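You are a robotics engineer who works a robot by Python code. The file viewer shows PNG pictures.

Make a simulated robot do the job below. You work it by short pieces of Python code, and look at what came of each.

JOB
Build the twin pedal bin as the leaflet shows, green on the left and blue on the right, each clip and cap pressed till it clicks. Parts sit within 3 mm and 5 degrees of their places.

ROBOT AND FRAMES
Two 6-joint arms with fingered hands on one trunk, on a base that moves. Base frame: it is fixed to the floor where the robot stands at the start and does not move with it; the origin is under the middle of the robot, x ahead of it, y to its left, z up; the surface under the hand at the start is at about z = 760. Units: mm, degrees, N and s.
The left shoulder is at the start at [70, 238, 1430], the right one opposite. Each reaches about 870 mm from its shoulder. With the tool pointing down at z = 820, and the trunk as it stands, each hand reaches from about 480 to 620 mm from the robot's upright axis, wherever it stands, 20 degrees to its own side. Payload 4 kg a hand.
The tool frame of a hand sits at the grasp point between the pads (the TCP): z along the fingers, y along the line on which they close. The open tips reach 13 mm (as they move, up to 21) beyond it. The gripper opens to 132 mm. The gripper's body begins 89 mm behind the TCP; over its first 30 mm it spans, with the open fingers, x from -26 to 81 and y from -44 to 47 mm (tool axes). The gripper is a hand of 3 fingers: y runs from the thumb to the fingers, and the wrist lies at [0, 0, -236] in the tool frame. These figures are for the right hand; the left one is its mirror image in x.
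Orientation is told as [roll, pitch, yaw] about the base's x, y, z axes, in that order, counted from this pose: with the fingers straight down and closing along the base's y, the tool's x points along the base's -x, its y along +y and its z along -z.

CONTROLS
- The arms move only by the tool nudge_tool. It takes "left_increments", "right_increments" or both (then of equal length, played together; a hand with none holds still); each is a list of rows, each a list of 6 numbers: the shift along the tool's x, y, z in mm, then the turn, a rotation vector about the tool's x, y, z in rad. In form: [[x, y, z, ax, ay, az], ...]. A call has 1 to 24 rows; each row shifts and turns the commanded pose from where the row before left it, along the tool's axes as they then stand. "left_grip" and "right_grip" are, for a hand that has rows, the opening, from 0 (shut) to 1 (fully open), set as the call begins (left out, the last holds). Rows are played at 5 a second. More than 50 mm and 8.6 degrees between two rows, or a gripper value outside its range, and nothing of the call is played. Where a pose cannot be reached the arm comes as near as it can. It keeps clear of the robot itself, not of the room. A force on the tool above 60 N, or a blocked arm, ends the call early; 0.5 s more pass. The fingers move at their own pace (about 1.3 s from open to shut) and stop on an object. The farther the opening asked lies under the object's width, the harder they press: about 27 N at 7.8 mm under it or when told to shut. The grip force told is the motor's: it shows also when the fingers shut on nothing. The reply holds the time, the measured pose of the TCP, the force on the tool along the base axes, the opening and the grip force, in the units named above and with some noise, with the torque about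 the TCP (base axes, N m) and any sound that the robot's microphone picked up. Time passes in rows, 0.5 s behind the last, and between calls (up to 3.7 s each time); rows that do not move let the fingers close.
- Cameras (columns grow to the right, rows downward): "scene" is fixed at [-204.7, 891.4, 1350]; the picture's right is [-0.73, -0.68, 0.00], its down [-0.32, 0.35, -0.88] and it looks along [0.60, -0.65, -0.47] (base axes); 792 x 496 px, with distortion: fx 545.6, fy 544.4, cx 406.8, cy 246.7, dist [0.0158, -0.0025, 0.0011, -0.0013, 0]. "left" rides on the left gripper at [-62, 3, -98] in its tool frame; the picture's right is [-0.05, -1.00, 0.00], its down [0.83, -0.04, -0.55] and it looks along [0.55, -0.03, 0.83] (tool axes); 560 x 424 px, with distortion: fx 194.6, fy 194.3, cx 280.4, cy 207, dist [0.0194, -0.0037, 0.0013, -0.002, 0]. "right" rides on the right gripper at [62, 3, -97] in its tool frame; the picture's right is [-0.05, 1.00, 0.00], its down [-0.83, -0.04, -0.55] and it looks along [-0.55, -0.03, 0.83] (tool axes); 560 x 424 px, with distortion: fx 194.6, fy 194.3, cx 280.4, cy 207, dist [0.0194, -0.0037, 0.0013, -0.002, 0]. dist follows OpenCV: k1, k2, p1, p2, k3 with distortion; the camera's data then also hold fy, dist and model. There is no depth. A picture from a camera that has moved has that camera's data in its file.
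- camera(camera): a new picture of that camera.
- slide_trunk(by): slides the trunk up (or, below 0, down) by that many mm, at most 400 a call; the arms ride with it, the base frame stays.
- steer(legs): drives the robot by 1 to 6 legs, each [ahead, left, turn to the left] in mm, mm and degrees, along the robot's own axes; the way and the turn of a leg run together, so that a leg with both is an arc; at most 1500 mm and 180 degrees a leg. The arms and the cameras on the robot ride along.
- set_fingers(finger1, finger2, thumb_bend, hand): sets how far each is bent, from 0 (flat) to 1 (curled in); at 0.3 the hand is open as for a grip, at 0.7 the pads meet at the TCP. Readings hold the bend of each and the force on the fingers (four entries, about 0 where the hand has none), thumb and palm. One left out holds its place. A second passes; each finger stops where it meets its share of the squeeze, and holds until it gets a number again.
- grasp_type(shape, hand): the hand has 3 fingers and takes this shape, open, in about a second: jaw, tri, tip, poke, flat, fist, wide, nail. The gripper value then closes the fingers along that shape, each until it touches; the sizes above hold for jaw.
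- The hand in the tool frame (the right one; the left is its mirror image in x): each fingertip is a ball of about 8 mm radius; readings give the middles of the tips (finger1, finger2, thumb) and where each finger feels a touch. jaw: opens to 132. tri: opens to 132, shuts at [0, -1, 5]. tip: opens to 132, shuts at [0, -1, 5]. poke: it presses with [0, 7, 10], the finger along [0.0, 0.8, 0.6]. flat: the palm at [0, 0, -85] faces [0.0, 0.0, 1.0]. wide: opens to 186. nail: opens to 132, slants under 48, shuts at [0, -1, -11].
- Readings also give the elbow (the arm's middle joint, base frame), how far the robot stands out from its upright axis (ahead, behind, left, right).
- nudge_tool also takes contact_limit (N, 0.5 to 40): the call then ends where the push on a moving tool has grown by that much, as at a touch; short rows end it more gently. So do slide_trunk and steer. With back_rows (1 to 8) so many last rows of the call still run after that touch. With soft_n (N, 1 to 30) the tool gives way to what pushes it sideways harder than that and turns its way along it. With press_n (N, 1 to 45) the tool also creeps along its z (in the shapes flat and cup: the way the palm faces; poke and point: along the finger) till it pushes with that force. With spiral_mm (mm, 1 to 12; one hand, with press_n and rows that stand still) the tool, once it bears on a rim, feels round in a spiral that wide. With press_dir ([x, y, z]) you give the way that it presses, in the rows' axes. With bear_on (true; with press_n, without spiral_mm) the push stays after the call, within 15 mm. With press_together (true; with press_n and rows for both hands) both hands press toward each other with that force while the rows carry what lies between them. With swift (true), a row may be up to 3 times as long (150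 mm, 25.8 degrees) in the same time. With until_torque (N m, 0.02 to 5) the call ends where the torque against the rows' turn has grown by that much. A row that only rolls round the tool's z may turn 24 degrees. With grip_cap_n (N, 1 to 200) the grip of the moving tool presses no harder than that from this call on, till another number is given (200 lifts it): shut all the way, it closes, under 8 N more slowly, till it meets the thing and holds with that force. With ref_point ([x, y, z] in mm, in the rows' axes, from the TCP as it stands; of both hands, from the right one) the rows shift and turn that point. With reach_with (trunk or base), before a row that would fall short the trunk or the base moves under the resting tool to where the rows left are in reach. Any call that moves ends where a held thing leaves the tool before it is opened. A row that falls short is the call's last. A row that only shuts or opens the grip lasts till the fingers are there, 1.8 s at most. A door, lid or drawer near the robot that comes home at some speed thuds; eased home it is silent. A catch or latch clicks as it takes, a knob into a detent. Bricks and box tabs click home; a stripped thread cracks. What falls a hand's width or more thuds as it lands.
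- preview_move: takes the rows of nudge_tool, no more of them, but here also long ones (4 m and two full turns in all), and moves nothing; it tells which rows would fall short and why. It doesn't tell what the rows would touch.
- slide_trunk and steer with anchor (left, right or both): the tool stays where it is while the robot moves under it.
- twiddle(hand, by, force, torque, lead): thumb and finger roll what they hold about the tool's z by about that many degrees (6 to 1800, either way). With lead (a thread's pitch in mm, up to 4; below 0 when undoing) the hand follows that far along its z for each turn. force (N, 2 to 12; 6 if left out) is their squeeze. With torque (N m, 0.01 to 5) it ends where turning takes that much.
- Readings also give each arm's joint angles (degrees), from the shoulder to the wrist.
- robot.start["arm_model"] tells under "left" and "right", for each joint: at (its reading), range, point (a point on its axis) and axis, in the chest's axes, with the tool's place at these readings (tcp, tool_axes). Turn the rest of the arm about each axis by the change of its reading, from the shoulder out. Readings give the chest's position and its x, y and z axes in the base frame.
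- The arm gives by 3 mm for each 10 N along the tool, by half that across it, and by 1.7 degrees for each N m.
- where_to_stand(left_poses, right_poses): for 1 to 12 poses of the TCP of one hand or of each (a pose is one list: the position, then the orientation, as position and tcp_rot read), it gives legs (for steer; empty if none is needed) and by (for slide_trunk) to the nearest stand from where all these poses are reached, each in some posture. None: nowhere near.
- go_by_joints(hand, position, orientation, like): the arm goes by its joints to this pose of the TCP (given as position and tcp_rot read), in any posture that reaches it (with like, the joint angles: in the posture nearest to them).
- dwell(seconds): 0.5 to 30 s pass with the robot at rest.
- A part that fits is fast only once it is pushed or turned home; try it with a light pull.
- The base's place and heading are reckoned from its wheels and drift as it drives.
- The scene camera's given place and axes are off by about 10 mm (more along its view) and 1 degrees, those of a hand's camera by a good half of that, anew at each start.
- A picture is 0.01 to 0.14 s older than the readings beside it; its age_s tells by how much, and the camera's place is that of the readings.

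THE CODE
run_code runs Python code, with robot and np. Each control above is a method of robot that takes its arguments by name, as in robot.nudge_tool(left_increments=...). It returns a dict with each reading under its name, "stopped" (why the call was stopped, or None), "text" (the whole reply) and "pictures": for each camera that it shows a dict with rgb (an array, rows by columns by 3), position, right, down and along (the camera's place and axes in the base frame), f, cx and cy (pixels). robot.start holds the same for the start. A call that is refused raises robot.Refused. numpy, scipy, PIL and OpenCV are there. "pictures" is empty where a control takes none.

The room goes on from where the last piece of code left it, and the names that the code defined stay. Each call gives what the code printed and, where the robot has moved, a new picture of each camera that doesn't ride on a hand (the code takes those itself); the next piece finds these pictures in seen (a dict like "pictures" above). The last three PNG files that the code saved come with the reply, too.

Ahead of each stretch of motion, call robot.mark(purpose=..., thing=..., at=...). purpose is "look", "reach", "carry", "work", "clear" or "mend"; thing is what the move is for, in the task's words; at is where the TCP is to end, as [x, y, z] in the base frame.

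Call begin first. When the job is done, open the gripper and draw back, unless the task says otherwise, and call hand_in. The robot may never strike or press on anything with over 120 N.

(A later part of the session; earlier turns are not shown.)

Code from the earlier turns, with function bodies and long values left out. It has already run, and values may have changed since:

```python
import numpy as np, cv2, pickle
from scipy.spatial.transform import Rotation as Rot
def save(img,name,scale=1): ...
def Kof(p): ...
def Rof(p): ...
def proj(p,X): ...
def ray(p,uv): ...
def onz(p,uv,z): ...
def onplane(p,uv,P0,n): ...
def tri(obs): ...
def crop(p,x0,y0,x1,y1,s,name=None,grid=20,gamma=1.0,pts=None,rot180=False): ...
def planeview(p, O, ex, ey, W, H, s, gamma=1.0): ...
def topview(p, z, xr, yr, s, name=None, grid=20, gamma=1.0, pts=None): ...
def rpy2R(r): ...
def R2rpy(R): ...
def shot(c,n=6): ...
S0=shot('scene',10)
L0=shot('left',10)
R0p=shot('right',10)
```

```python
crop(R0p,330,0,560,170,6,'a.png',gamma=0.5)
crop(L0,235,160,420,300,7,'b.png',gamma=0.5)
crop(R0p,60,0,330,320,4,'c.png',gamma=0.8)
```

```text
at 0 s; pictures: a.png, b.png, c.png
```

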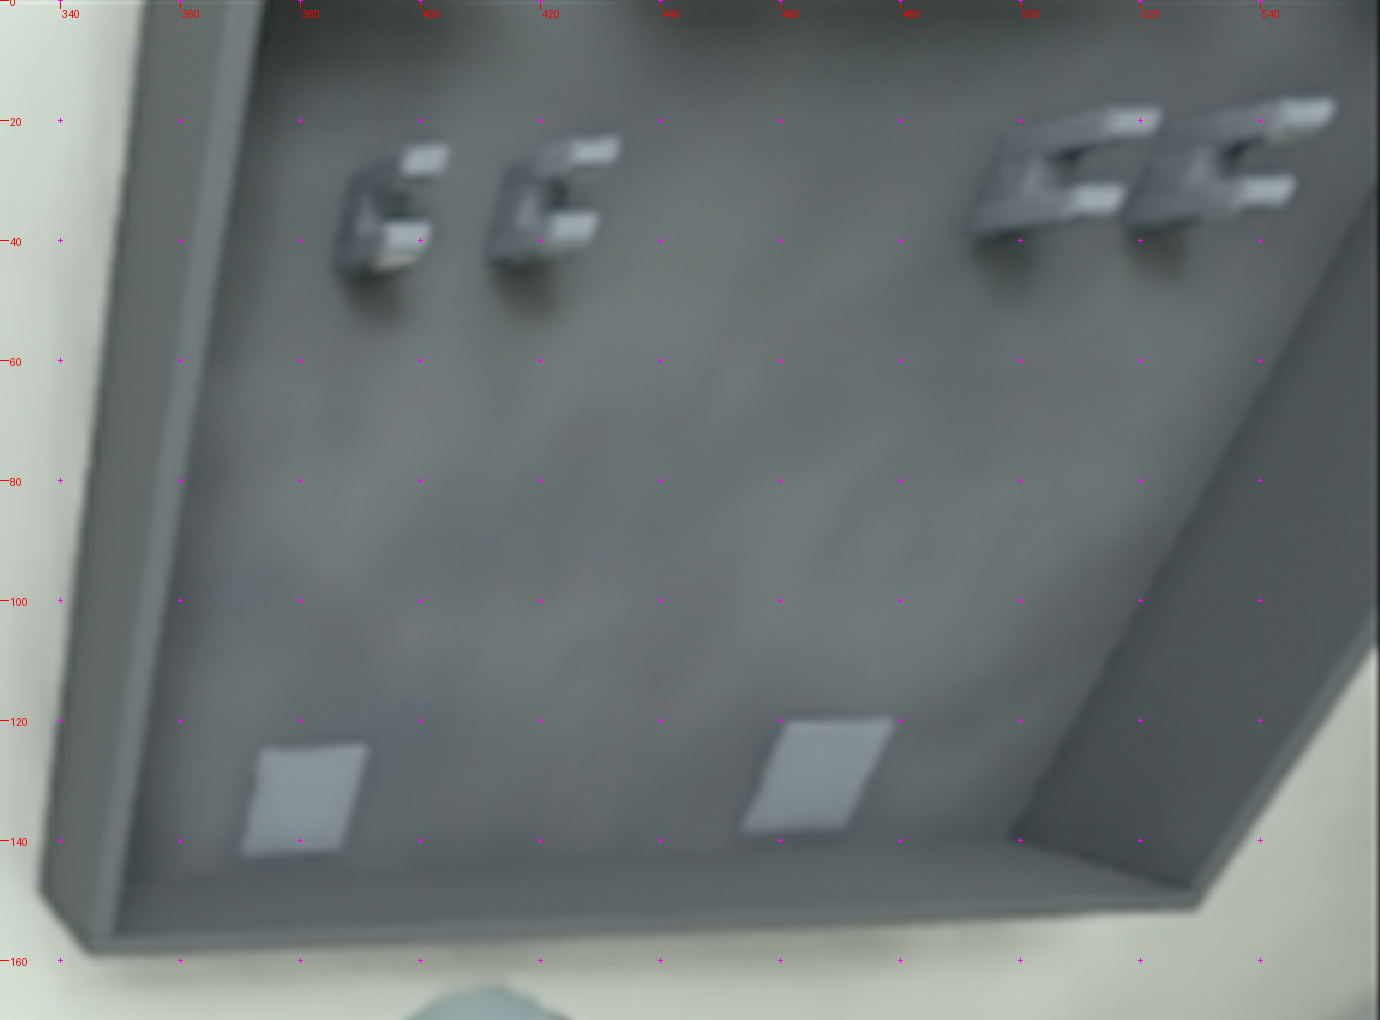

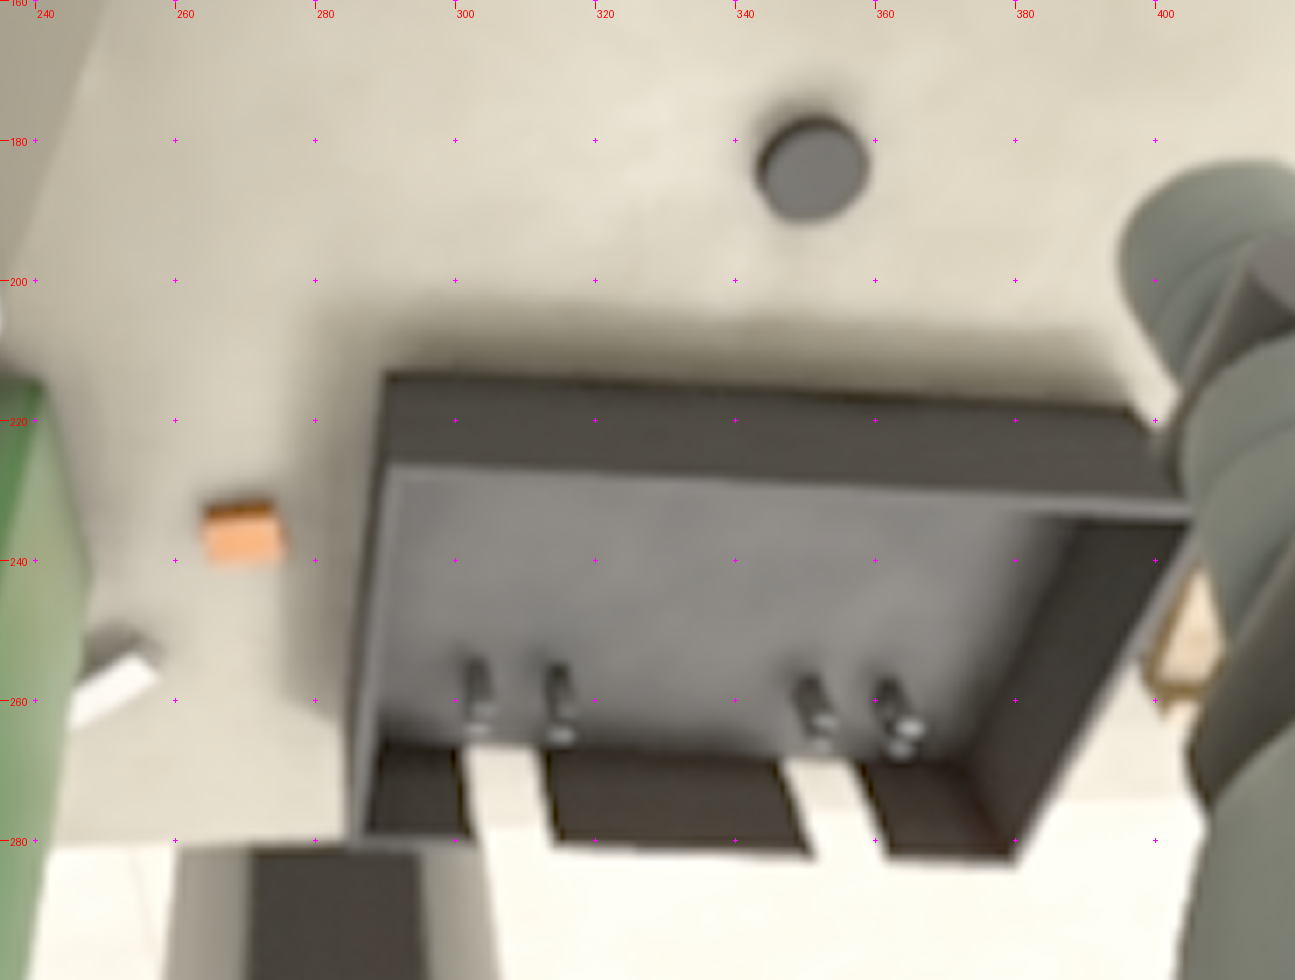

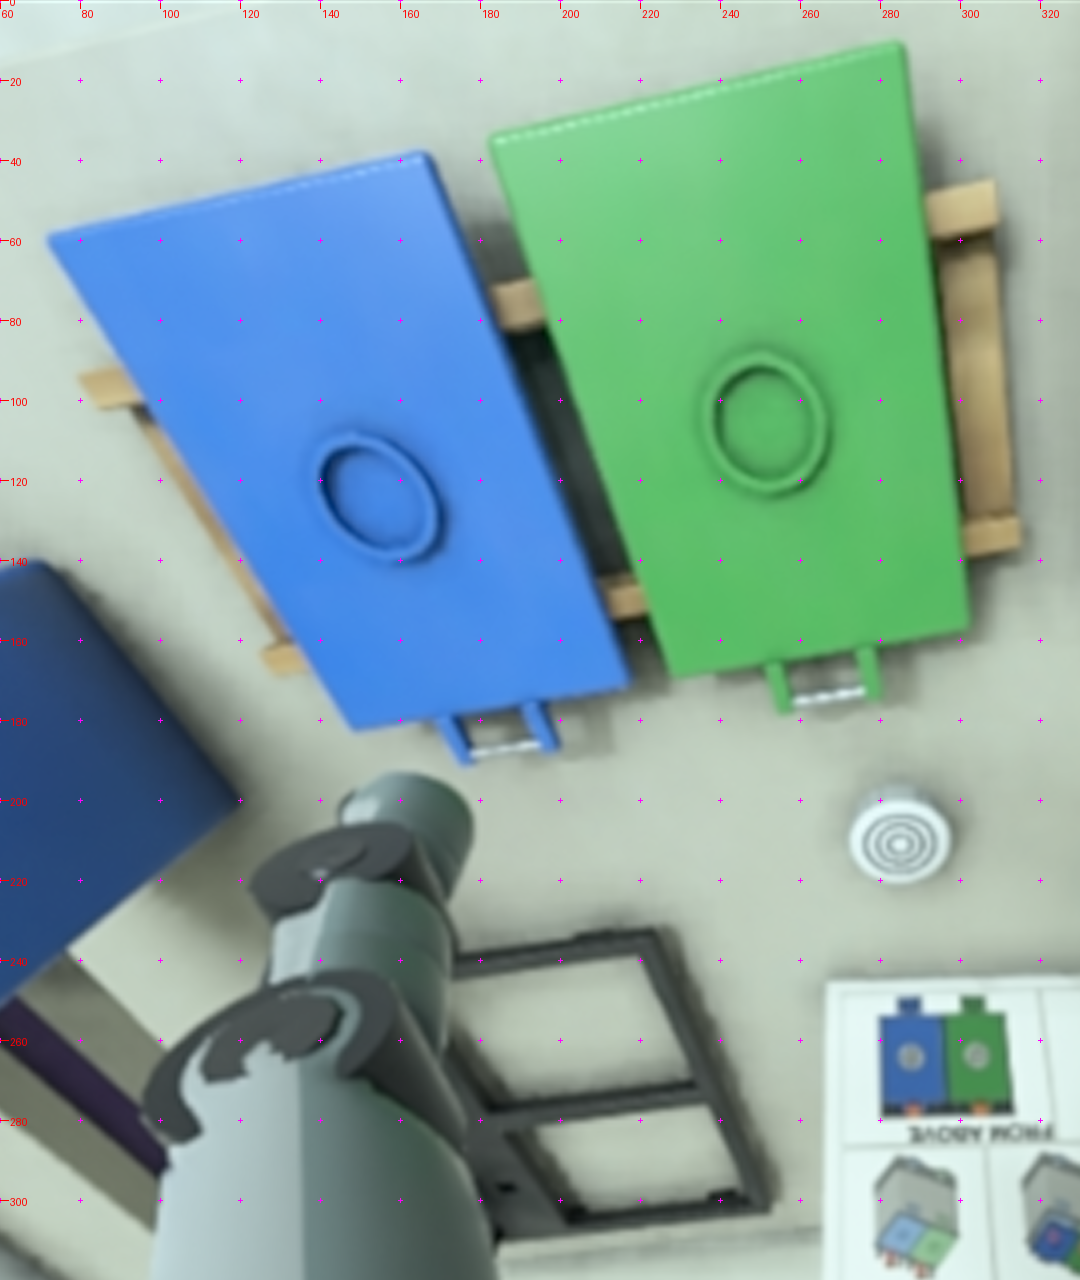

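```python
AM=robot.start['arm_model']
from scipy.optimize import least_squares
def fk(h,q,full=False):
    m=AM[h]; R=np.eye(3); t=np.zeros(3); pts=[]
    for i in range(7):
        a=np.array(m['axis'][i]); p=np.array(m['point'][i])
        pts.append(R@p+t)
        if np.linalg.norm(a)<.5: continue
        Ri=Rot.from_rotvec(a/np.linalg.norm(a)*np.radians(q[i]-m['at'][i])).as_matrix()
        t=R@(p-Ri@p)+t; R=R@Ri
    Rt=R@np.array(m['tool_axes']).T; P=R@np.array(m['tcp'])+t
    return (P,Rt,np.array(pts)) if full else (P,Rt)
JI=[0,1,3,4,5,6]
def fkJ(h,q):
    m=AM[h]; R=np.eye(3); t=np.zeros(3); A=[];Pp=[]
    for i in JI:
        a=np.array(m['axis'][i]); a=a/np.linalg.norm(a); p=np.array(m['point'][i])
        A.append(R@a);Pp.append(R@p+t)
        th=np.radians(q[i]-m['at'][i]); K=np.array([[0,-a[2],a[1]],[a[2],0,-a[0]],[-a[1],a[0],0]])
        Ri=np.eye(3)+np.sin(th)*K+(1-np.cos(th))*K@K
        t=R@(p-Ri@p)+t; R=R@Ri
    Rt=R@np.array(m['tool_axes']).T; P=R@np.array(m['tcp'])+t
    A=np.array(A);Pp=np.array(Pp)
    J=np.r_[np.cross(A,P-Pp).T,300*A.T]
    return P,Rt,J
def ik(h,P,R,q0,it=40,clip=True):
    q=np.array(q0,float); rg=np.array(AM[h]['range'])
    for k in range(it):
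        p,r,J=fkJ(h,q)
        e=np.r_[P-p,300*Rot.from_matrix(R@r.T).as_rotvec()]
        if np.linalg.norm(e)<0.05: break
        dq=np.degrees(J.T@np.linalg.solve(J@J.T+(4+0.02*e@e)*np.eye(6),e))
        q[JI]+=dq
        if clip: q=np.clip(q,rg[:,0],rg[:,1])
    return q,float(np.linalg.norm(e))
def margin(h,q):
    rg=np.array(AM[h]['range']); return float(np.min(np.minimum(q-rg[:,0],rg[:,1]-q)[JI]))
rng=np.random.default_rng(0)
def allik(h,P,R,n=25):
    rg=np.array(AM[h]['range']); out=[]
    for k in range(n):
        q,e=ik(h,np.array(P,float),R,rng.uniform(rg[:,0],rg[:,1]))
        if e<0.5 and not any(np.abs(q-o).max()<3 for o in out): out.append(q)
    return out
for h in ['left','right']:
    P,R,pts=fk(h,AM[h]['at'],True); print(h,pts, np.linalg.norm(pts[3]-pts[1]),np.linalg.norm(pts[5]-pts[3]))
print(tri([(S0,(537.6,194.2)),(R0p,(345,159))]))
print(tri([(S0,(612.8,217)),(L0,(380.3,284))]))
print(tri([(S0,(550.4,259)),(L0,(285,281.1))]))
print(tri([(R0p,(529.7,151.3)),(L0,(290.4,226.4))]))
print(tri([(R0p,(336.7,148.3)),(L0,(396.4,218.3))]))
import time
t=time.time()
for P in [(300,50,-600),(450,50,-600),(300,50,-450),(450,50,-450),(450,50,-300),(450,50,-150),(450,238,-450),(300,400,-450)]:
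    print(P,[ (q.round(0).tolist()) for q in allik('left',P,rpy2R([0,0,0]))])
print(time.time()-t)
```

```text
left [[  65.6  169.6    0.4]
 [  65.6  239.4    0.4]
 [ 140.8  207.5  -50.2]
 [ 333.2  132.9 -143.4]
 [ 432.7  101.2 -157.2]
 [ 637.9   47.7 -124.9]
 [ 638.1   47.6 -179.9]] 321.91683708684764 316.92803599555526
right [[  65.6 -166.1    0.8]
 [  65.6 -235.9    0.9]
 [ 123.1 -300.6   42.8]
 [ 274.8 -451.6  116.4]
 [ 319.3 -434.2   22.6]
 [ 362.1 -360.6 -174.3]
 [ 362.4 -360.7 -229.3]] 321.9182815560496 316.873444769359
(array([ 418.4, -262.9,  815.7]), [0.4, 0.6])
(array([ 222.5, -267.5,  813.2]), [0.0, 0.0])
(array([225.1,   9.8, 816.3]), [0.2, 0.2])
(array([422.7,  11.8, 816.4]), [2.5, 1.0])
(array([ 420.2, -263.4,  761. ]), [0.9, 0.7])
(300, 50, -600) []
(450, 50, -600) []
(300, 50, -450) []
(450, 50, -450) []
(450, 50, -300) []
(450, 50, -150) []
(450, 238, -450) [[9.0, -0.0, 0.0, 104.0, -0.0, -113.0, 90.0]]
(300, 400, -450) [[-54.0, 112.0, 0.0, 123.0, -116.0, 37.0, -33.0], [-54.0, 112.0, 0.0, 123.0, 64.0, -37.0, 147.0], [-31.0, 68.0, 0.0, 123.0, -124.0, 75.0, -58.0], [-31.0, 68.0, 0.0, 123.0, 56.0, -75.0, 122.0]]
2.70643949508667
at 0 s; pictures: none, as the robot has not moved
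```

```python
# fast map via sampling arm joints (wrist centre only), tool straight down
def wristmap(h,n=400000):
    m=AM[h]; rg=np.array(m['range'])
    q=rng.uniform(rg[[0,1,3],0],rg[[0,1,3],1],(n,3))
    W=np.tile(np.array(m['point'][5]),(n,1)); F=np.tile(-np.array(m['axis'][4])*(1 if h=='left' else -1),(n,1)); E=np.tile(np.array(m['point'][3]),(n,1))
    for k,i in [(2,3),(1,1),(0,0)]:
        a=np.array(m['axis'][i]);a/=np.linalg.norm(a);p=np.array(m['point'][i])
        r=Rot.from_rotvec(np.outer(np.radians(q[:,k]-m['at'][i]),a))
        W=r.apply(W-p)+p;F=r.apply(F);E=r.apply(E-p)+p
    return q,W,F,E
q_,W_,F_,E_=wristmap('left',3000000)
ang=np.degrees(np.arccos(-F_[:,2]))
T_=W_-[0,0,236]
for z in [-700,-600,-500,-400,-300,-200,-100]:
    print('z rel chest',z,' (cols y=700..-200; entry = smallest wrist bend/10)')
    s=(abs(T_[:,2]-z)<10)&(ang<113)
    for x in range(700,50,-50):
        row=''
        for y in range(700,-250,-50):
            k=s&(abs(T_[:,0]-x)<10)&(abs(T_[:,1]-y)<10) if False else None
        sx=s&(abs(T_[:,0]-x)<12); Ty=T_[sx,1]; an=ang[sx]
        for y in range(700,-250,-50):
            k=abs(Ty-y)<12
            row+=('%3d'%(an[k].min()/10) if k.any() else '  .')
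        print('%4d'%x,row)
print('    ',''.join('%3d'%(y/10) for y in range(700,-250,-50)))
```

```text
code8:13: RuntimeWarning: invalid value encountered in arccos
  ang=np.degrees(np.arccos(-F_[:,2]))
z rel chest -700  (cols y=700..-200; entry = smallest wrist bend/10)
 700   .  .  .  .  .  .  .  .  .  .  .  .  .  .  .  .  .  .  .
 650   .  .  .  .  .  .  .  .  .  .  .  .  .  .  .  .  .  .  .
 600   .  .  .  .  .  .  .  .  .  .  .  .  .  .  .  .  .  .  .
 550   .  .  .  .  .  .  .  .  .  .  .  .  .  .  .  .  .  .  .
 500   .  .  .  .  .  .  .  4  4  4  4  4  4  .  .  .  .  .  .
 450   .  .  .  .  .  4  4  5  6  6  6  5  5  4  4  .  .  .  .
 400   .  .  .  4  4  5  6  6  6  6  6  6  6  5  5  .  .  .  .
 350   .  .  4  4  5  5  6  6  6  6  6  6  6  6  .  .  .  .  .
 300   .  .  4  5  5  5  6  6  6  6  6  6  6  6  .  .  .  .  .
 250   .  4  4  5  5  5  5  6  6  6  6  6  5  .  .  .  .  .  .
 200   .  4  4  4  4  5  5  5  5  6  6  5  5  .  .  .  .  .  .
 150   .  4  4  4  4  4  4  5  5  5  5  5  5  .  .  .  .  .  .
 100   .  4  3  3  3  4  4  4  5  5  5  4  4  .  .  .  .  .  .
z rel chest -600  (cols y=700..-200; entry = smallest wrist bend/10)
 700   .  .  .  .  .  .  .  .  .  .  .  .  .  .  .  .  .  .  .
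 650   .  .  .  .  .  .  .  .  .  .  .  .  .  .  .  .  .  .  .
 600   .  .  .  .  .  .  .  .  5  5  5  5  .  .  .  .  .  .  .
 550   .  .  .  .  .  5  5  6  7  7  7  7  5  5  5  .  .  .  .
 500   .  .  .  5  5  7  7  7  8  8  8  7  7  7  .  .  .  .  .
 450   .  .  5  6  7  7  7  8  8  8  8  8  8  7  .  .  .  .  .
 400   .  5  6  7  7  7  8  8  8  8  8  8  8  .  .  .  .  .  .
 350   5  6  6  6  7  7  7  8  8  8  8  8  8  .  .  .  .  .  .
 300   5  6  6  6  6  6  7  7  8  8  8  8  .  .  .  .  .  .  .
 250   5  5  5  5  5  6  6  7  7  8  7  7  .  .  .  .  .  .  .
 200   5  4  4  4  4  5  6  6  7  7  7  7  .  .  .  .  .  .  .
 150   4  3  3  3  3  4  5  6  6  7  6  6  .  .  .  .  .  .  .
 100   3  2  2  2  2  3  4  5  6  6  6  6  .  .  .  .  .  .  .
z rel chest -500  (cols y=700..-200; entry = smallest wrist bend/10)
 700   .  .  .  .  .  .  .  .  .  .  .  .  .  .  .  .  .  .  .
 650   .  .  .  .  .  .  .  6  6  6  6  6  .  .  .  .  .  .  .
 600   .  .  .  .  6  6  7  8  8  8  8  8  8  6  6  .  .  .  .
 550   .  .  .  6  8  8  8  9  9  9  9  9  9  8  .  .  .  .  .
 500   .  6  6  8  8  9  9  9  9  9  9  9  9  .  .  .  .  .  .
 450   6  6  8  8  8  9  9  9 10 10 10  9  9  .  .  .  .  .  .
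 400   6  7  7  8  8  8  9  9 10 10 10 10  .  .  .  .  .  .  .
 350   7  7  6  2  2  8  8  9 10 10 10  9  .  .  .  .  .  .  .
 300   6  3  2  2  2  2  7  8  9 10  9  .  .  .  .  .  .  .  .
 250   3  3  .  .  .  2  3  7  9  9  9  .  .  .  .  .  .  .  .
 200   3  .  .  .  .  .  4  6  8  9  8  .  .  .  .  .  .  .  .
 150   .  .  .  .  .  .  .  5  7  8  8  .  .  .  .  .  .  .  .
 100   .  .  .  .  .  .  .  .  6  7  7  .  .  .  .  .  .  .  .
z rel chest -400  (cols y=700..-200; entry = smallest wrist bend/10)
 700   .  .  .  .  .  .  .  .  .  .  .  .  .  .  .  .  .  .  .
 650   .  .  .  .  .  7  7  9  9  9  9  9  8  7  7  .  .  .  .
 600   .  .  .  7  8  9  9 10 10 10 10 10 10  9  .  .  .  .  .
 550   .  7  7  9  9 10 10 10 11 11 11 11 10  .  .  .  .  .  .
 500   7  8  9  3  3  2 10 11  .  .  .  . 11  .  .  .  .  .  .
 450   7  4  3  3  3  2  2  .  .  .  .  .  .  .  .  .  .  .  .
 400   4  4  3  3  3  2  2  1  .  .  .  .  .  .  .  .  .  .  .
 350   4  4  6  .  5  4  3  2  .  .  .  .  .  .  .  .  .  .  .
 300   .  .  .  .  .  .  5  3  2  .  .  .  .  .  .  .  .  .  .
 250   .  .  .  .  .  .  .  5  2  .  .  .  .  .  .  .  .  .  .
 200   .  .  .  .  .  .  .  .  .  .  .  .  .  .  .  .  .  .  .
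 150   .  .  .  .  .  .  .  .  .  .  .  .  .  .  .  .  .  .  .
 100   .  .  .  .  .  .  .  .  .  .  .  .  .  .  .  .  .  .  .
z rel chest -300  (cols y=700..-200; entry = smallest wrist bend/10)
 700   .  .  .  .  .  .  .  8  8  8  8  8  8  .  .  .  .  .  .
 650   .  .  .  .  8  8 10 10 10 10 10 10 10  9  8  .  .  .  .
 600   .  .  8  9 10 11  .  .  .  .  .  .  . 11  .  .  .  .  .
 550   .  8  5  5  4  4  .  .  .  .  .  .  .  .  .  .  .  .  .
 500   8  5  5  4  4  4  3  .  .  .  .  .  .  .  .  .  .  .  .
 450   5  5  5  5  4  4  3  .  .  .  .  .  .  .  .  .  .  .  .
 400   6  6  6  6  5  5  4  3  .  .  .  .  .  .  .  .  .  .  .
 350   .  .  .  .  .  .  6  3  2  .  .  .  .  .  .  .  .  .  .
 300   .  .  .  .  .  .  .  .  2  .  .  .  .  .  .  .  .  .  .
 250   .  .  .  .  .  .  .  .  .  .  .  .  .  .  .  .  .  .  .
 200   .  .  .  .  .  .  .  .  .  .  .  .  .  .  .  .  .  .  .
 150   .  .  .  .  .  .  .  .  .  .  .  .  .  .  .  .  .  .  .
 100   .  .  .  .  .  .  .  .  .  .  .  .  .  .  .  .  .  .  .
z rel chest -200  (cols y=700..-200; entry = smallest wrist bend/10)
 700   .  .  .  .  .  .  .  9  9  9  9  9  9  .  .  .  .  .  .
 650   .  .  .  .  9 10 11  .  .  .  .  .  . 10  9  .  .  .  .
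 600   .  .  9  7  .  .  .  .  .  .  .  .  .  .  .  .  .  .  .
 550   .  7  6  6  5  5  .  .  .  .  .  .  .  .  .  .  .  .  .
 500   7  6  6  6  5  5  5  .  .  .  .  .  .  .  .  .  .  .  .
 450   7  6  6  6  6  5  5  4  .  .  .  .  .  .  .  .  .  .  .
 400   7  7  8  8  8  6  5  4  .  .  .  .  .  .  .  .  .  .  .
 350   .  .  .  .  .  .  8  5  4  .  .  .  .  .  .  .  .  .  .
 300   .  .  .  .  .  .  .  .  4  .  .  .  .  .  .  .  .  .  .
 250   .  .  .  .  .  .  .  .  .  .  .  .  .  .  .  .  .  .  .
 200   .  .  .  .  .  .  .  .  .  .  .  .  .  .  .  .  .  .  .
 150   .  .  .  .  .  .  .  .  .  .  .  .  .  .  .  .  .  .  .
 100   .  .  .  .  .  .  .  .  .  .  .  .  .  .  .  .  .  .  .
z rel chest -100  (cols y=700..-200; entry = smallest wrist bend/10)
 700   .  .  .  .  .  .  .  . 10 10 10  .  .  .  .  .  .  .  .
 650   .  .  .  . 11 10  .  .  .  .  .  .  . 10 10  .  .  .  .
 600   .  .  . 10  .  .  .  .  .  .  .  .  .  .  .  .  .  .  .
 550   .  8  8  7  7  .  .  .  .  .  .  .  .  .  .  .  .  .  .
 500   8  8  7  7  7  6  .  .  .  .  .  .  .  .  .  .  .  .  .
 450   8  8  7  7  7  6  6  .  .  .  .  .  .  .  .  .  .  .  .
 400   8  8  8  8  8  7  6  6  .  .  .  .  .  .  .  .  .  .  .
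 350   9  .  .  .  . 10  8  6  .  .  .  .  .  .  .  .  .  .  .
 300   .  .  .  .  .  .  .  8  5  .  .  .  .  .  .  .  .  .  .
 250   .  .  .  .  .  .  .  .  .  .  .  .  .  .  .  .  .  .  .
 200   .  .  .  .  .  .  .  .  .  .  .  .  .  .  .  .  .  .  .
 150   .  .  .  .  .  .  .  .  .  .  .  .  .  .  .  .  .  .  .
 100   .  .  .  .  .  .  .  .  .  .  .  .  .  .  .  .  .  .  .
      70 65 60 55 50 45 40 35 30 25 20 15 10  5  0 -5-10-15-20
at 0 s; pictures: none, as the robot has not moved
```

```python
crop(S0,390,165,530,355,6,'a.png',gamma=0.6)
crop(S0,215,130,410,320,6,'b.png',gamma=0.6)
crop(L0,0,150,280,345,5,'c.png',gamma=0.6)
print('table edge',onz(L0,[(245,281),(395,274)],760), onz(S0,[(432,492),(683,168),(87,316)],760))
print('leg',onz(S0,[(620,358)],0))
for z in [150,250,350]: print(z,onz(S0,[(575,427),(495,490),(650,465)],z))
```

```text
table edge [[ 139.8  135.   760. ]
 [ 202.1 -345.1  760. ]] [[  80.1  538.2  760. ]
 [ 261.5 -872.4  760. ]
 [ 786.7  684.   760. ]]
leg [ 304.5 -841.5    0. ]
150 [[ 213.1 -268.5  150. ]
 [ 261.5   60.2  150. ]
 [   5.  -283.7  150. ]]
250 [[ 178.3 -171.8  250. ]
 [ 222.7  129.5  250. ]
 [ -12.5 -185.8  250. ]]
350 [[143.5 -75.2 350. ]
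 [183.8 198.7 350. ]
 [-29.9 -87.8 350. ]]
at 0 s; pictures: a.png, b.png, c.png
```

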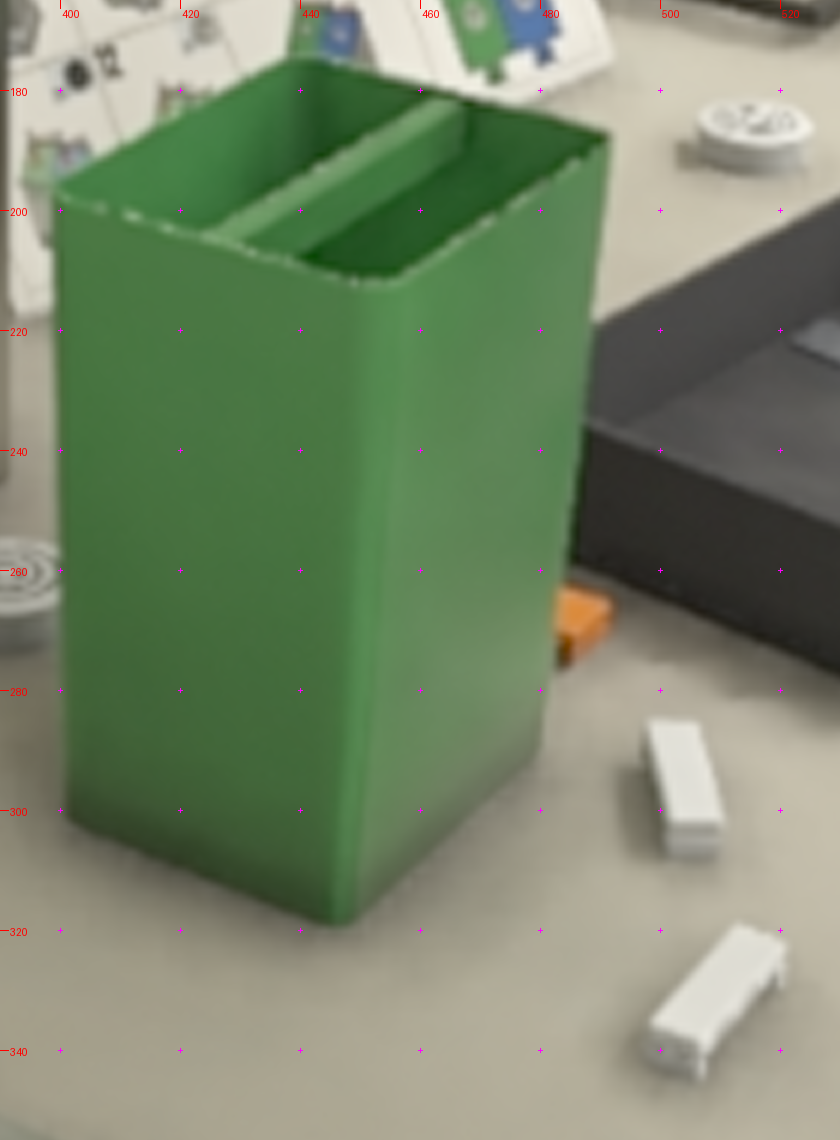

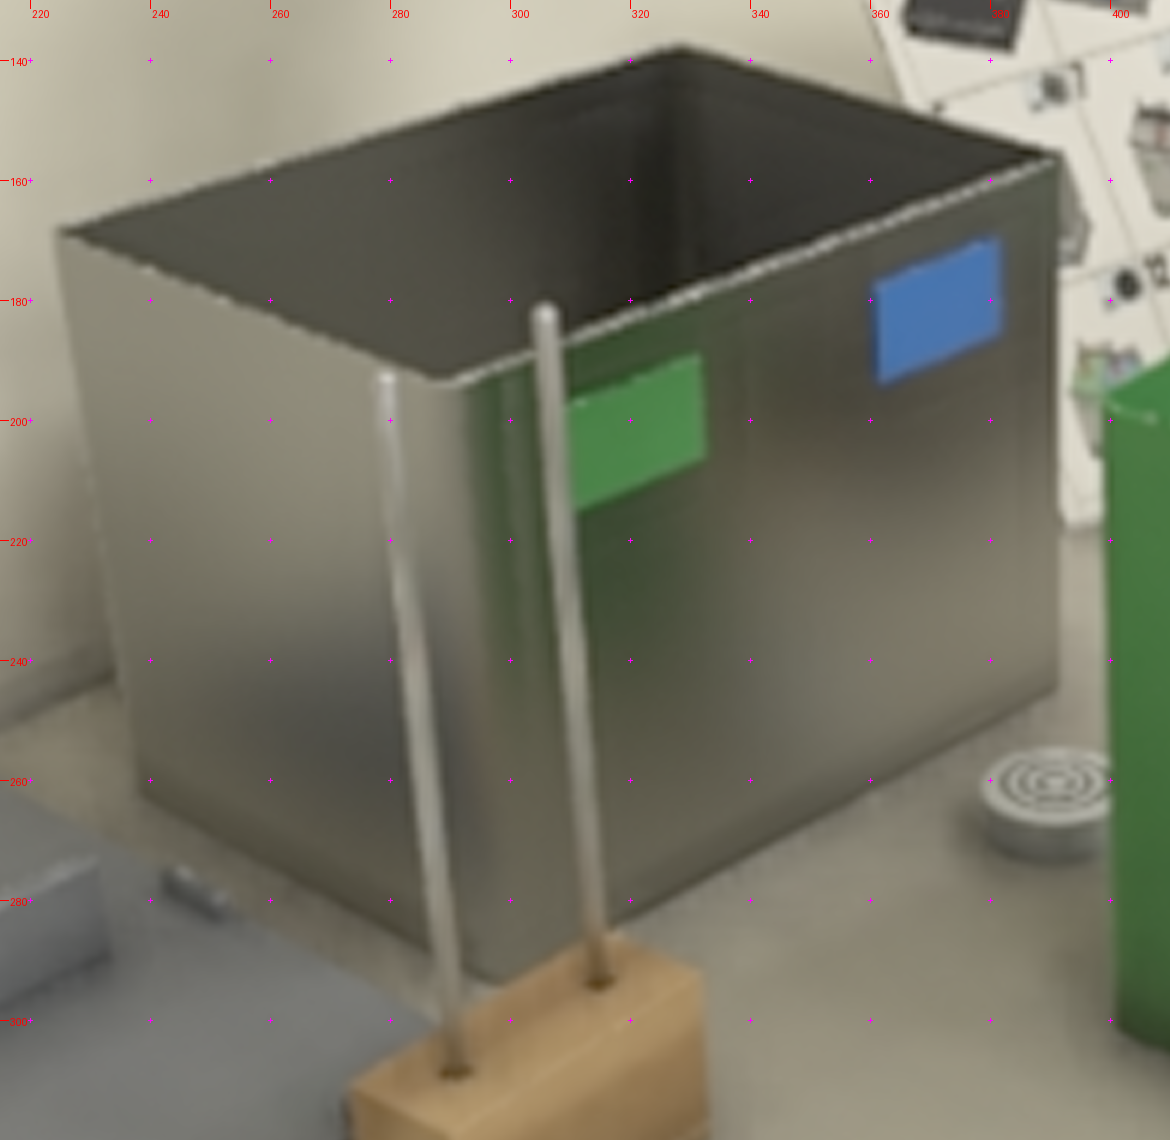

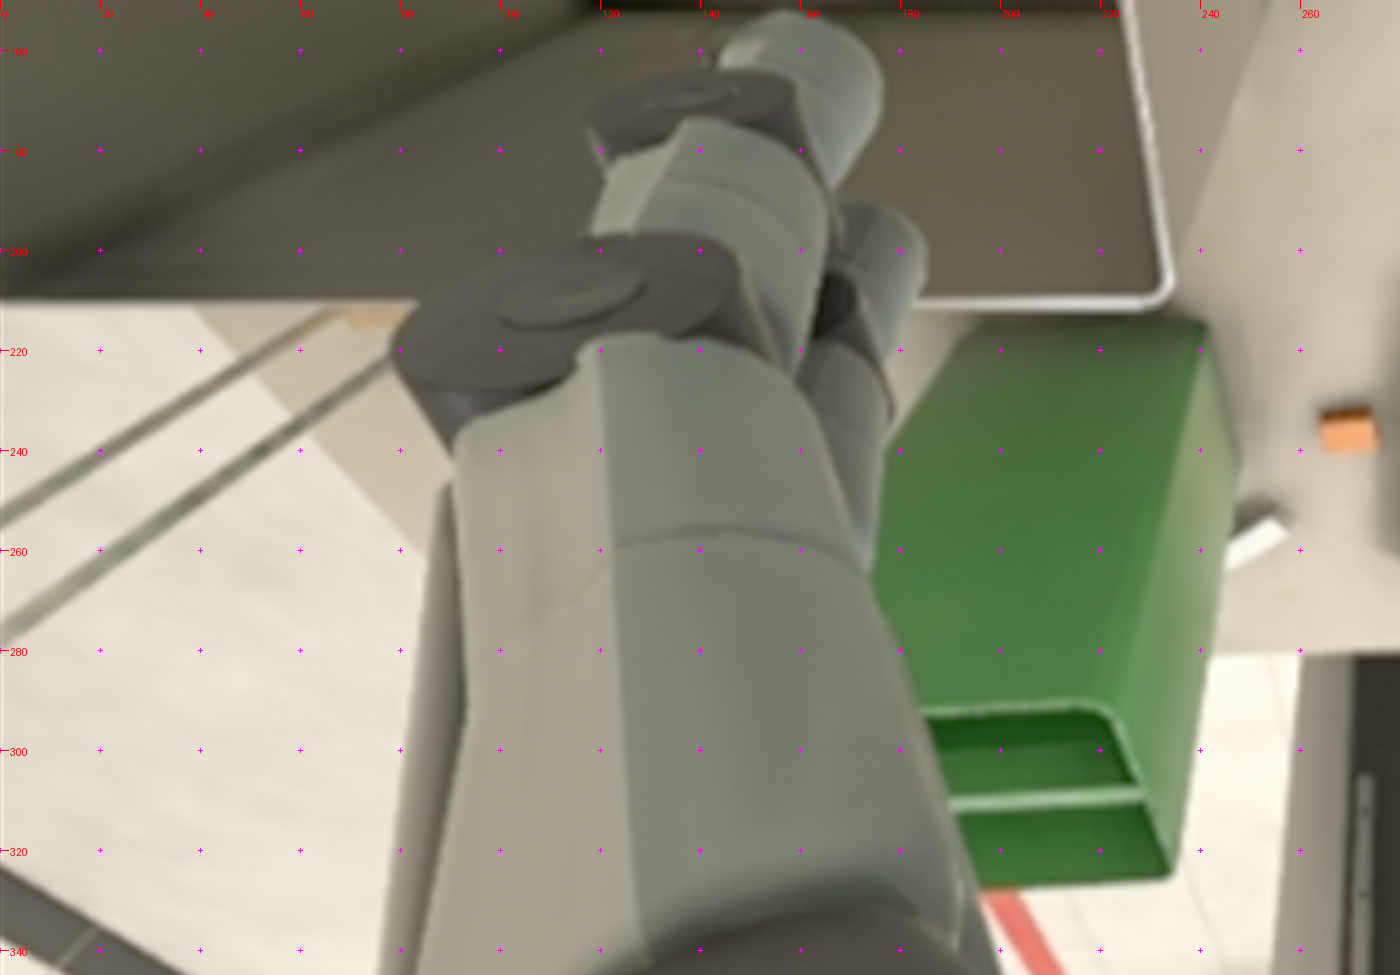

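```python
def vheight(p,uvb,uvt,zb=760):
    B=onz(p,uvb,zb)
    f=lambda z: proj(p,[B[0],B[1],z[0]])[0]-np.array(uvt)
    s=least_squares(f,[zb+100]); return B,s.x[0],s.fun
print('bucket top front right',tri([(S0,(491.3,187.5)),(L0,(234,325.5))]))
print('bucket top rear right',tri([(S0,(440,174)),(L0,(221,290.5))]))
print('bucket vertical',vheight(S0,(446.5,319.3),(453,212)))
print('shell corner',tri([(S0,(391.3,155.7)),(L0,(233.5,210))]))
print('shell vertical',vheight(S0,(298,294),(288.5,193.2)), vheight(S0,(238.5,262.5),(224.5,168.5)),vheight(S0,(391.3,244.5),(391.3,155.7)))
print('block',vheight(S0,(293,347.3),(290.6,319)))
for z in [820]:
    print('rods',vheight(S0,(290.8,308.5),(279.3,191.8),z),vheight(S0,(315,293.6),(306,180.6),z))
print('bucket top',onz(S0,[(399,196),(440,174),(491.3,187.5),(453,212),(425,204),(465,181.5)],970))
# pedal pixel coords
def A(x,y): return (295+x/7,320+y/7)
print('rack',vheight(S0,A(678,790),A(672,722)))
for z in [780,785,790]:
    print(z,'green pad',onz(S0,[A(888,562),A(1017,627),A(860,800),A(727,733)],z).tolist())
print('blue pad',onz(S0,[A(1098,347),A(1220,405),A(1087,552),A(960,488)],785))
print('green axle',onz(S0,[A(508,610),A(660,476)],783),'blue axle',onz(S0,[A(745,387),A(877,270)],783))
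print('green rear',onz(S0,[A(63,298),A(127,248)],785),'blue rear',onz(S0,[A(307,125),A(365,80)],785))
def C(x,y): return (390+x/6,165+y/6)
print('clip1',onz(S0,[C(648,722),C(697,722),C(722,822),C(668,824)],772))
print('clip2',onz(S0,[C(740,924),C(787,942),C(700,1040),C(650,1022)],772))
print('forks R', onz(R0p,[(330+x/6,y/6) for x,y in [(425,160),(407,237),(596,151),(573,226),(1133,122),(1098,198),(1307,112),(1267,190)]],795))
for a,b in [((425,160),(900,748)),((407,237),(910,727)),((596,151),(822,745)),((573,226),(824,721)),((1133,122),(563,736)),((1098,198),(568,712)),((1307,112),(479,729)),((1267,190),(484,710))]:
    print(tri([(R0p,(330+a[0]/6,a[1]/6)),(L0,(235+b[0]/7,160+b[1]/7))]))
```

```text
bucket top front right (array([308. , 114.8, 976. ]), [0.4, 0.4])
bucket top rear right (array([419.1, 126.7, 976.6]), [0.5, 0.6])
bucket vertical (array([295.7, 245.3, 760. ]), np.float64(975.8201190143802), array([-2. , -0.1]))
shell corner (array([574.2,  97.9, 970.9]), [0.7, 1.3])
shell vertical (array([562.3, 377.8, 760. ]), np.float64(973.2209451583183), array([-1.8,  0.2])) (array([756.3, 388.9, 760. ]), np.float64(973.6206192914901), array([-1.9,  0.3])) (array([572.3, 105.9, 760. ]), np.float64(972.8085365613202), array([-1.4,  0. ]))
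block (array([435.8, 484.2, 760. ]), np.float64(818.4634921331082), array([-1.1,  0.1]))
rods (array([457.2, 465.6, 820. ]), np.float64(1032.259675097745), array([-2.7,  0.3])) (array([463.4, 409. , 820. ]), np.float64(1032.6197887807045), array([-1.7,  0.2]))
bucket top [[413.5 245.2 970. ]
 [430.3 111.5 970. ]
 [316.6 100.9 970. ]
 [300.8 233.3 970. ]
 [356.6 240.2 970. ]
 [370.4 110.  970. ]]
rack (array([182.4, 504.5, 760. ]), np.float64(778.5847592279662), array([ 0.7, -0. ]))
780 green pad [[179.7304265786623, 444.8496505106852, 780.0], [148.601896950621, 440.7316370773343, 780.0], [141.9426657503877, 495.6983549078947, 780.0], [172.23240641858993, 500.8371137525041, 780.0]]
785 green pad [[176.35822985428806, 448.76675883953885, 785.0], [145.50275750368573, 444.6848683310419, 785.0], [138.9019406122264, 499.1694219701062, 785.0], [168.92598180088302, 504.26310398274524, 785.0]]
790 green pad [[172.9860331299138, 452.6838671683925, 790.0], [142.4036180567505, 448.63809958474945, 790.0], [135.86121547406512, 502.64048903231765, 790.0], [165.61955718317606, 507.68909421298645, 790.0]]
blue pad [[185.8 368.5 785. ]
 [154.9 365.2 785. ]
 [148.3 418.9 785. ]
 [179.5 422.5 785. ]]
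green axle [[225.2 509.4 783. ]
 [229.6 461.1 783. ]] blue axle [[235.3 428.9 783. ]
 [240.  380.4 783. ]]
green rear [[365.5 512.6 785. ]
 [368.6 492.1 785. ]] blue rear [[372.8 434.9 785. ]
 [375.8 413.8 785. ]]
clip1 [[282.8 101.4 772. ]
 [271.   90.4 772. ]
 [232.4 134.2 772. ]
 [244.2 146.7 772. ]]
clip2 [[198.4 176.3 772. ]
 [183.2 174.5 772. ]
 [175.9 231.3 772. ]
 [191.  234.1 772. ]]
forks R [[ 265.4 -211.   795. ]
 [ 277.1 -211.2  795. ]
 [ 265.9 -177.4  795. ]
 [ 277.2 -177.8  795. ]
 [ 267.2  -73.2  795. ]
 [ 278.5  -73.3  795. ]
 [ 267.2  -39.8  795. ]
 [ 278.9  -39.9  795. ]]
(array([ 266.7, -211.7,  792.9]), [2.5, 0.7])
(array([ 278.7, -212.1,  792.5]), [2.9, 0.9])
(array([ 267.6, -178.9,  794. ]), [3.1, 0.8])
(array([ 278.6, -177.7,  791.1]), [2.9, 0.9])
(array([268. , -73.6, 793.9]), [2.1, 0.5])
(array([279.8, -73.5, 792.6]), [3.2, 0.8])
(array([268.2, -39.4, 792.6]), [2.9, 0.7])
(array([280. , -39.9, 793. ]), [2.8, 0.7])
at 0 s; pictures: none, as the robot has not moved
```

```python
def Rz(d): return Rot.from_euler('z',d,degrees=True).as_matrix()
def tochest(P,R,st):
    x,y,hd,cz=st; Q=Rz(hd)
    return Q.T@(np.array(P,float)-np.array([x,y,cz]))-np.array([4,-2,0]),Q.T@R
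def standscore(h,poses,st,seed):
    out=[]
    for P,rpy in poses:
        p,R=tochest(P,rpy2R(rpy) if np.ndim(rpy)==1 else rpy,st)
        q,e=ik(h,p,R,seed,it=30,clip=False)
        q[6]=(q[6]+180)%360-180
        out.append((q,e))
    return out
poses=[((272,490,783),(0,0,185.5)),((282,410,783),(0,0,185.5)),((272,490,900),(0,0,185.5)),((318,-57,783),(0,0,179.5)),((317,-195,783),(0,0,179.5)),((317,-195,880),(0,0,179.5)),((187,204,770),(0,0,187)),((258,118,770),(0,0,221)),((170,200,880),(0,0,180))]
seed=[0,10,0,80,0,-70,0]
res=[]
rg=np.array(AM['left']['range'])
for hd in [-20,-30,-40,-50,-60]:
  for x in [-250,-200,-150,-100,-50]:
    for y in [-150,-100,-50,0,50,100,150]:
      for cz in [1380,1430]:
        o=standscore('left',poses,(x,y,hd,cz),seed)
        if max(e for q,e in o)>1: continue
        m=min(min(np.min(np.minimum(q-rg[:,0],rg[:,1]-q)[[0,1,4,5]]),q[3]-25,144-q[3]) for q,e in o)
        res.append((m,x,y,hd,cz))
res.sort(reverse=True)
for r_ in res[:15]: print(np.array(r_))
for q,e in standscore('left',poses,res[0][1:],seed): print(q)
crop(S0,540,0,650,130,6,'a.png',gamma=0.6);crop(S0,335,0,445,130,6,'b.png',gamma=0.6)
crop(L0,240,260,340,400,6,'c.png',gamma=0.6)
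```

```text
[  -0.2 -150.  -100.   -20.  1430. ]
[ -25.4  -50.   -50.   -60.  1430. ]
[ -28.1 -150.   -50.   -50.  1430. ]
[ -29.4 -100.  -100.   -40.  1430. ]
[ -29.4 -150.     0.   -60.  1430. ]
[ -31.1 -100.     0.   -60.  1430. ]
[ -31.2 -100.   -50.   -50.  1430. ]
[ -31.6  -50.     0.   -60.  1430. ]
[ -32.1  -50.   -50.   -50.  1430. ]
[ -32.2  -50.  -100.   -40.  1430. ]
[ -35.8  -50.    50.   -60.  1430. ]
[ -35.9 -200.    50.   -60.  1430. ]
[ -36.7 -100.    50.   -60.  1430. ]
[ -37.1 -150.    50.   -60.  1430. ]
[ -37.4  -50.   -50.   -60.  1380. ]
[  -4.8   49.2    0.    29.3   71.7  -52.5 -120.7]
[-17.3  48.5   0.   56.3  63.  -53.4 -95.7]
[ -53.9   81.     0.    67.8  110.5  -38.6 -101.1]
[  4.1  -4.8   0.   73.7  -5.  -78.  -69.1]
[ 17.4 -18.    0.   51.6 -18.2 -71.  -58.8]
[ 11.6 -23.2   0.   76.4 -22.7 -89.2 -65.2]
[-32.3  30.1   0.   94.3  28.8 -61.6 -60.5]
[-15.7  17.3   0.   88.1  17.4 -72.7 -29.6]
[-48.3  53.5   0.  119.4  37.  -63.1 -43.7]
at 0 s; pictures: a.png, b.png, c.png
```

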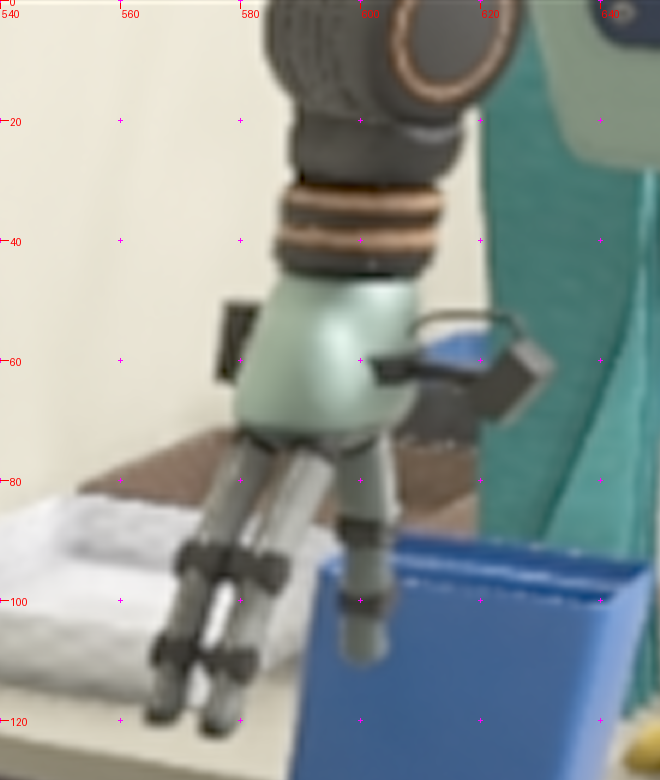

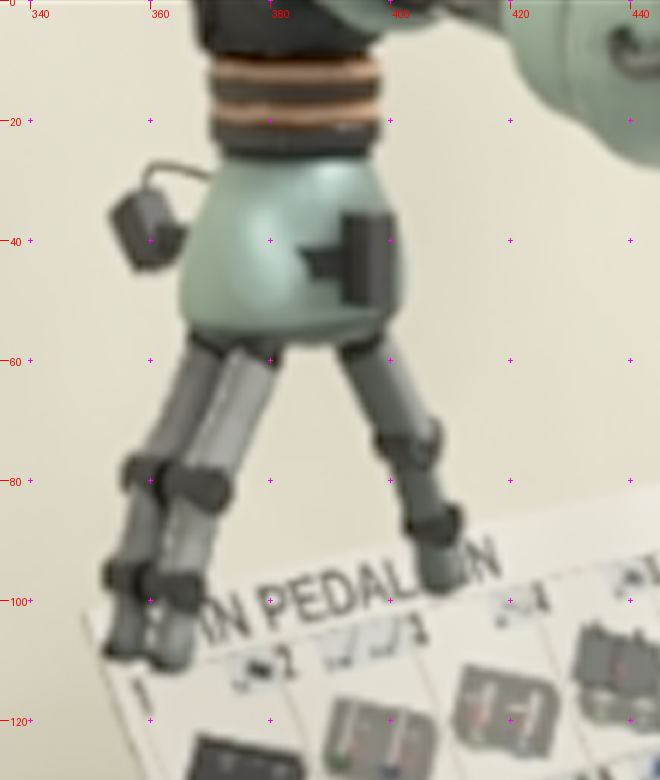

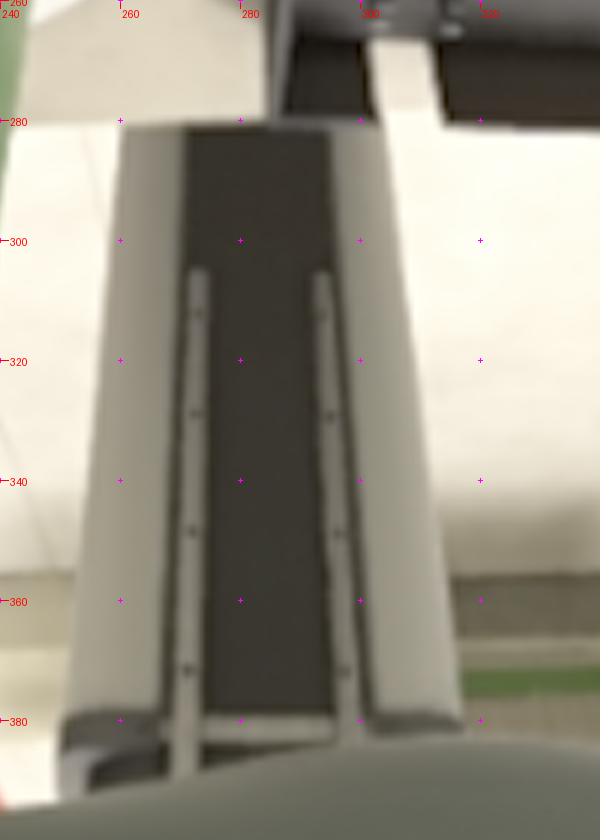

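```python
def zero_model(h):
    m=AM[h]; R=np.eye(3); t=np.zeros(3); A=[];Pp=[]
    for i in range(7):
        a=np.array(m['axis'][i]); p=np.array(m['point'][i])
        if np.linalg.norm(a)<.5: A.append(a);Pp.append(p); continue
        a=a/np.linalg.norm(a); A.append(R@a);Pp.append(R@p+t)
        Ri=Rot.from_rotvec(a*np.radians(-m['at'][i])).as_matrix(); t=R@(p-Ri@p)+t; R=R@Ri
    return np.array(A),np.array(Pp),R@np.array(m['tool_axes']).T,R@np.array(m['tcp'])+t
ZM={h:zero_model(h) for h in AM}
np.set_printoptions(precision=2)
for h in ZM: print(*ZM[h],sep='\n')
def rot(a,th):
    K=np.array([[0,-a[2],a[1]],[a[2],0,-a[0]],[-a[1],a[0],0]]); return np.eye(3)+np.sin(th)*K+(1-np.cos(th))*K@K
def solve_trig(a,v,d,c):
    # d . rot(a,th) v = c
    vp=a*(a@v); A=d@(v-vp); B=d@np.cross(a,v); C=c-d@vp; r=np.hypot(A,B)
    if r<1e-9 or abs(C)>r: return []
    p=np.arctan2(B,A); q=np.arccos(C/r); return [p+q,p-q]
def ang_about(a,u,v):
    u=u-a*(a@u); v=v-a*(a@v); return np.arctan2(a@np.cross(u,v),u@v)
def wrap(x): return (x+180)%360-180
def aik(h,P,R):
    A,Pp,Rt,T=ZM[h]; S=Pp[1];E=Pp[3];W=Pp[5]
    Wd=P+R@Rt.T@(W-T); D=Wd-S; out=[]
    c=(D@D-(E-S)@(E-S)-(W-E)@(W-E))/2
    for t4 in solve_trig(A[3],W-E,E-S,c):
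        if wrap(np.degrees(t4))<0: continue
        v=E-S+rot(A[3],t4)@(W-E)
        for t2 in solve_trig(A[1],v,A[0],A[0]@D):
            t1=ang_about(A[0],rot(A[1],t2)@v,D)
            Q=(rot(A[0],t1)@rot(A[1],t2)@rot(A[3],t4)).T@R@Rt.T
            for t6 in solve_trig(A[5],A[6],A[4],A[4]@Q@A[6]):
                t5=ang_about(A[4],rot(A[5],t6)@A[6],Q@A[6])
                Q2=(rot(A[4],t5)@rot(A[5],t6)).T@Q
                t7=ang_about(A[6],A[5],Q2@A[5])
                q=wrap(np.degrees([t1,t2,0,t4,t5,t6,t7]))
                if q[1]<-90: q[1]+=360
                out.append(q)
    return out
def branch(h,P,R,up=False,w=-1):
    s=[q for q in aik(h,P,R) if np.sign(q[5])==w]
    if not s: return None
    s.sort(key=lambda q:q[1]); return s[-1] if up else s[0]
for h in AM: print(h,AM[h]['at'],*aik(h,np.array(AM[h]['tcp']),np.array(AM[h]['tool_axes']).T),sep='\n')
def marg(h,q,j7=True):
    if q is None: return -99
    rg=np.array(AM[h]['range']); m=np.minimum(q-rg[:,0],rg[:,1]-q); m[3]=min(q[3]-22,144-q[3]); m[2]=99
    if not j7: m[6]=99
    return m.min()
def search(h,poses,hds,xs,ys,czs,up=False,w=-1,n=10):
    res=[]
    Rs=[rpy2R(r) if np.ndim(r)==1 else r for P,r in poses]
    for hd in hds:
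      for x in xs:
        for y in ys:
          for cz in czs:
            m=99
            for (P,_),R in zip(poses,Rs):
                m=min(m,marg(h,branch(h,*tochest(P,R,(x,y,hd,cz)),up,w)))
                if m<-10: break
            res.append((m,x,y,hd,cz))
    res.sort(reverse=True)
    for r_ in res[:n]: print(np.array(r_))
    return res
res=search('left',poses,[0,-10,-20,-30,-40,-50,-60],range(-250,1,25),range(-350,100,25),[1380,1430])
for P,r in poses: print(branch('left',*tochest(P,rpy2R(r),res[0][1:])))
```

```text
[[ 0. -1.  0.]
 [ 1.  0.  0.]
 [ 0.  0.  0.]
 [ 0. -1.  0.]
 [-0.  0.  1.]
 [-0. -1.  0.]
 [-0.  0.  1.]]
[[  65.6   169.6     0.4 ]
 [  65.67  239.4     0.36]
 [ 140.8   207.5   -50.2 ]
 [  96.47  239.   -320.08]
 [  66.89  238.93 -421.18]
 [  67.52  238.68 -635.68]
 [  67.61  238.58 -690.68]]
[[-0.  1.  0.]
 [ 1.  0. -0.]
 [-0.  0. -1.]]
[  68.1   238.27 -871.98]
[[ 0. -1.  0.]
 [-1.  0. -0.]
 [ 0.  0.  0.]
 [-0. -1.  0.]
 [ 0. -0. -1.]
 [-0. -1.  0.]
 [ 0. -0. -1.]]
[[  65.6  -166.1     0.8 ]
 [  65.59 -235.9     0.89]
 [ 123.1  -300.6    42.8 ]
 [  96.38 -236.24 -319.55]
 [  66.79 -236.41 -420.57]
 [  67.37 -236.7  -635.09]
 [  67.5  -236.78 -690.09]]
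[[ 0.  1.  0.]
 [ 1. -0. -0.]
 [-0.  0. -1.]]
[  68.05 -237.01 -871.5 ]
left
[55.92, -19.37, 0.0, 41.18, -10.83, -98.36, 104.69]
[ 55.85 -19.38   0.    41.31 169.15  98.42 -75.33]
[ 55.85 -19.38   0.    41.31 -10.85 -98.42 104.67]
[-80.95 199.37   0.    41.31   3.56  57.17 -72.71]
[ -80.95  199.37    0.     41.31 -176.45  -57.17  107.29]
right
[-54.15, 137.68, 0.0, 120.77, 83.54, -23.3, -29.48]
[-54.15 137.66   0.   120.77 -96.48  23.3  150.52]
[-54.15 137.66   0.   120.77  83.52 -23.31 -29.48]
[  -7.39   42.31    0.    120.77 -136.25  105.21  110.87]
[  -7.39   42.31    0.    120.77   43.76 -105.21  -69.12]
[   3.33 -225.    -75.    -20.   1380.  ]
[   0.54 -175.    -75.    -20.   1430.  ]
[  -0.18 -150.   -100.    -20.   1430.  ]
[  -0.78 -125.   -125.    -20.   1430.  ]
[  -1.8 -225.   -50.   -20.  1380. ]
[  -5.01 -175.    -50.    -20.   1430.  ]
[  -5.69 -200.   -100.    -10.   1380.  ]
[  -6.77 -175.   -125.    -10.   1380.  ]
[  -7.72 -150.   -150.    -10.   1380.  ]
[  -7.87 -150.   -100.    -10.   1430.  ]
[   1.06   51.81    0.     37.13   63.52  -61.28 -110.05]
[ -7.04  49.98   0.    58.26  57.66 -64.02 -91.09]
[-37.21  81.24   0.    67.45  98.48 -52.89 -92.82]
[ 17.33  -4.15   0.    65.96  -4.06 -83.54 -68.8 ]
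[ 34.43 -16.09   0.    35.9  -13.94 -72.1  -56.83]
[ 28.11 -19.67   0.    63.29 -17.34 -92.91 -61.79]
[-22.29  32.28   0.    97.18  30.9  -74.01 -59.01]
[ -4.09  17.32   0.    86.8   17.34 -83.03 -29.96]
[-33.43  55.63   0.   119.87  45.26 -76.12 -44.93]
at 0 s; pictures: none, as the robot has not moved
```

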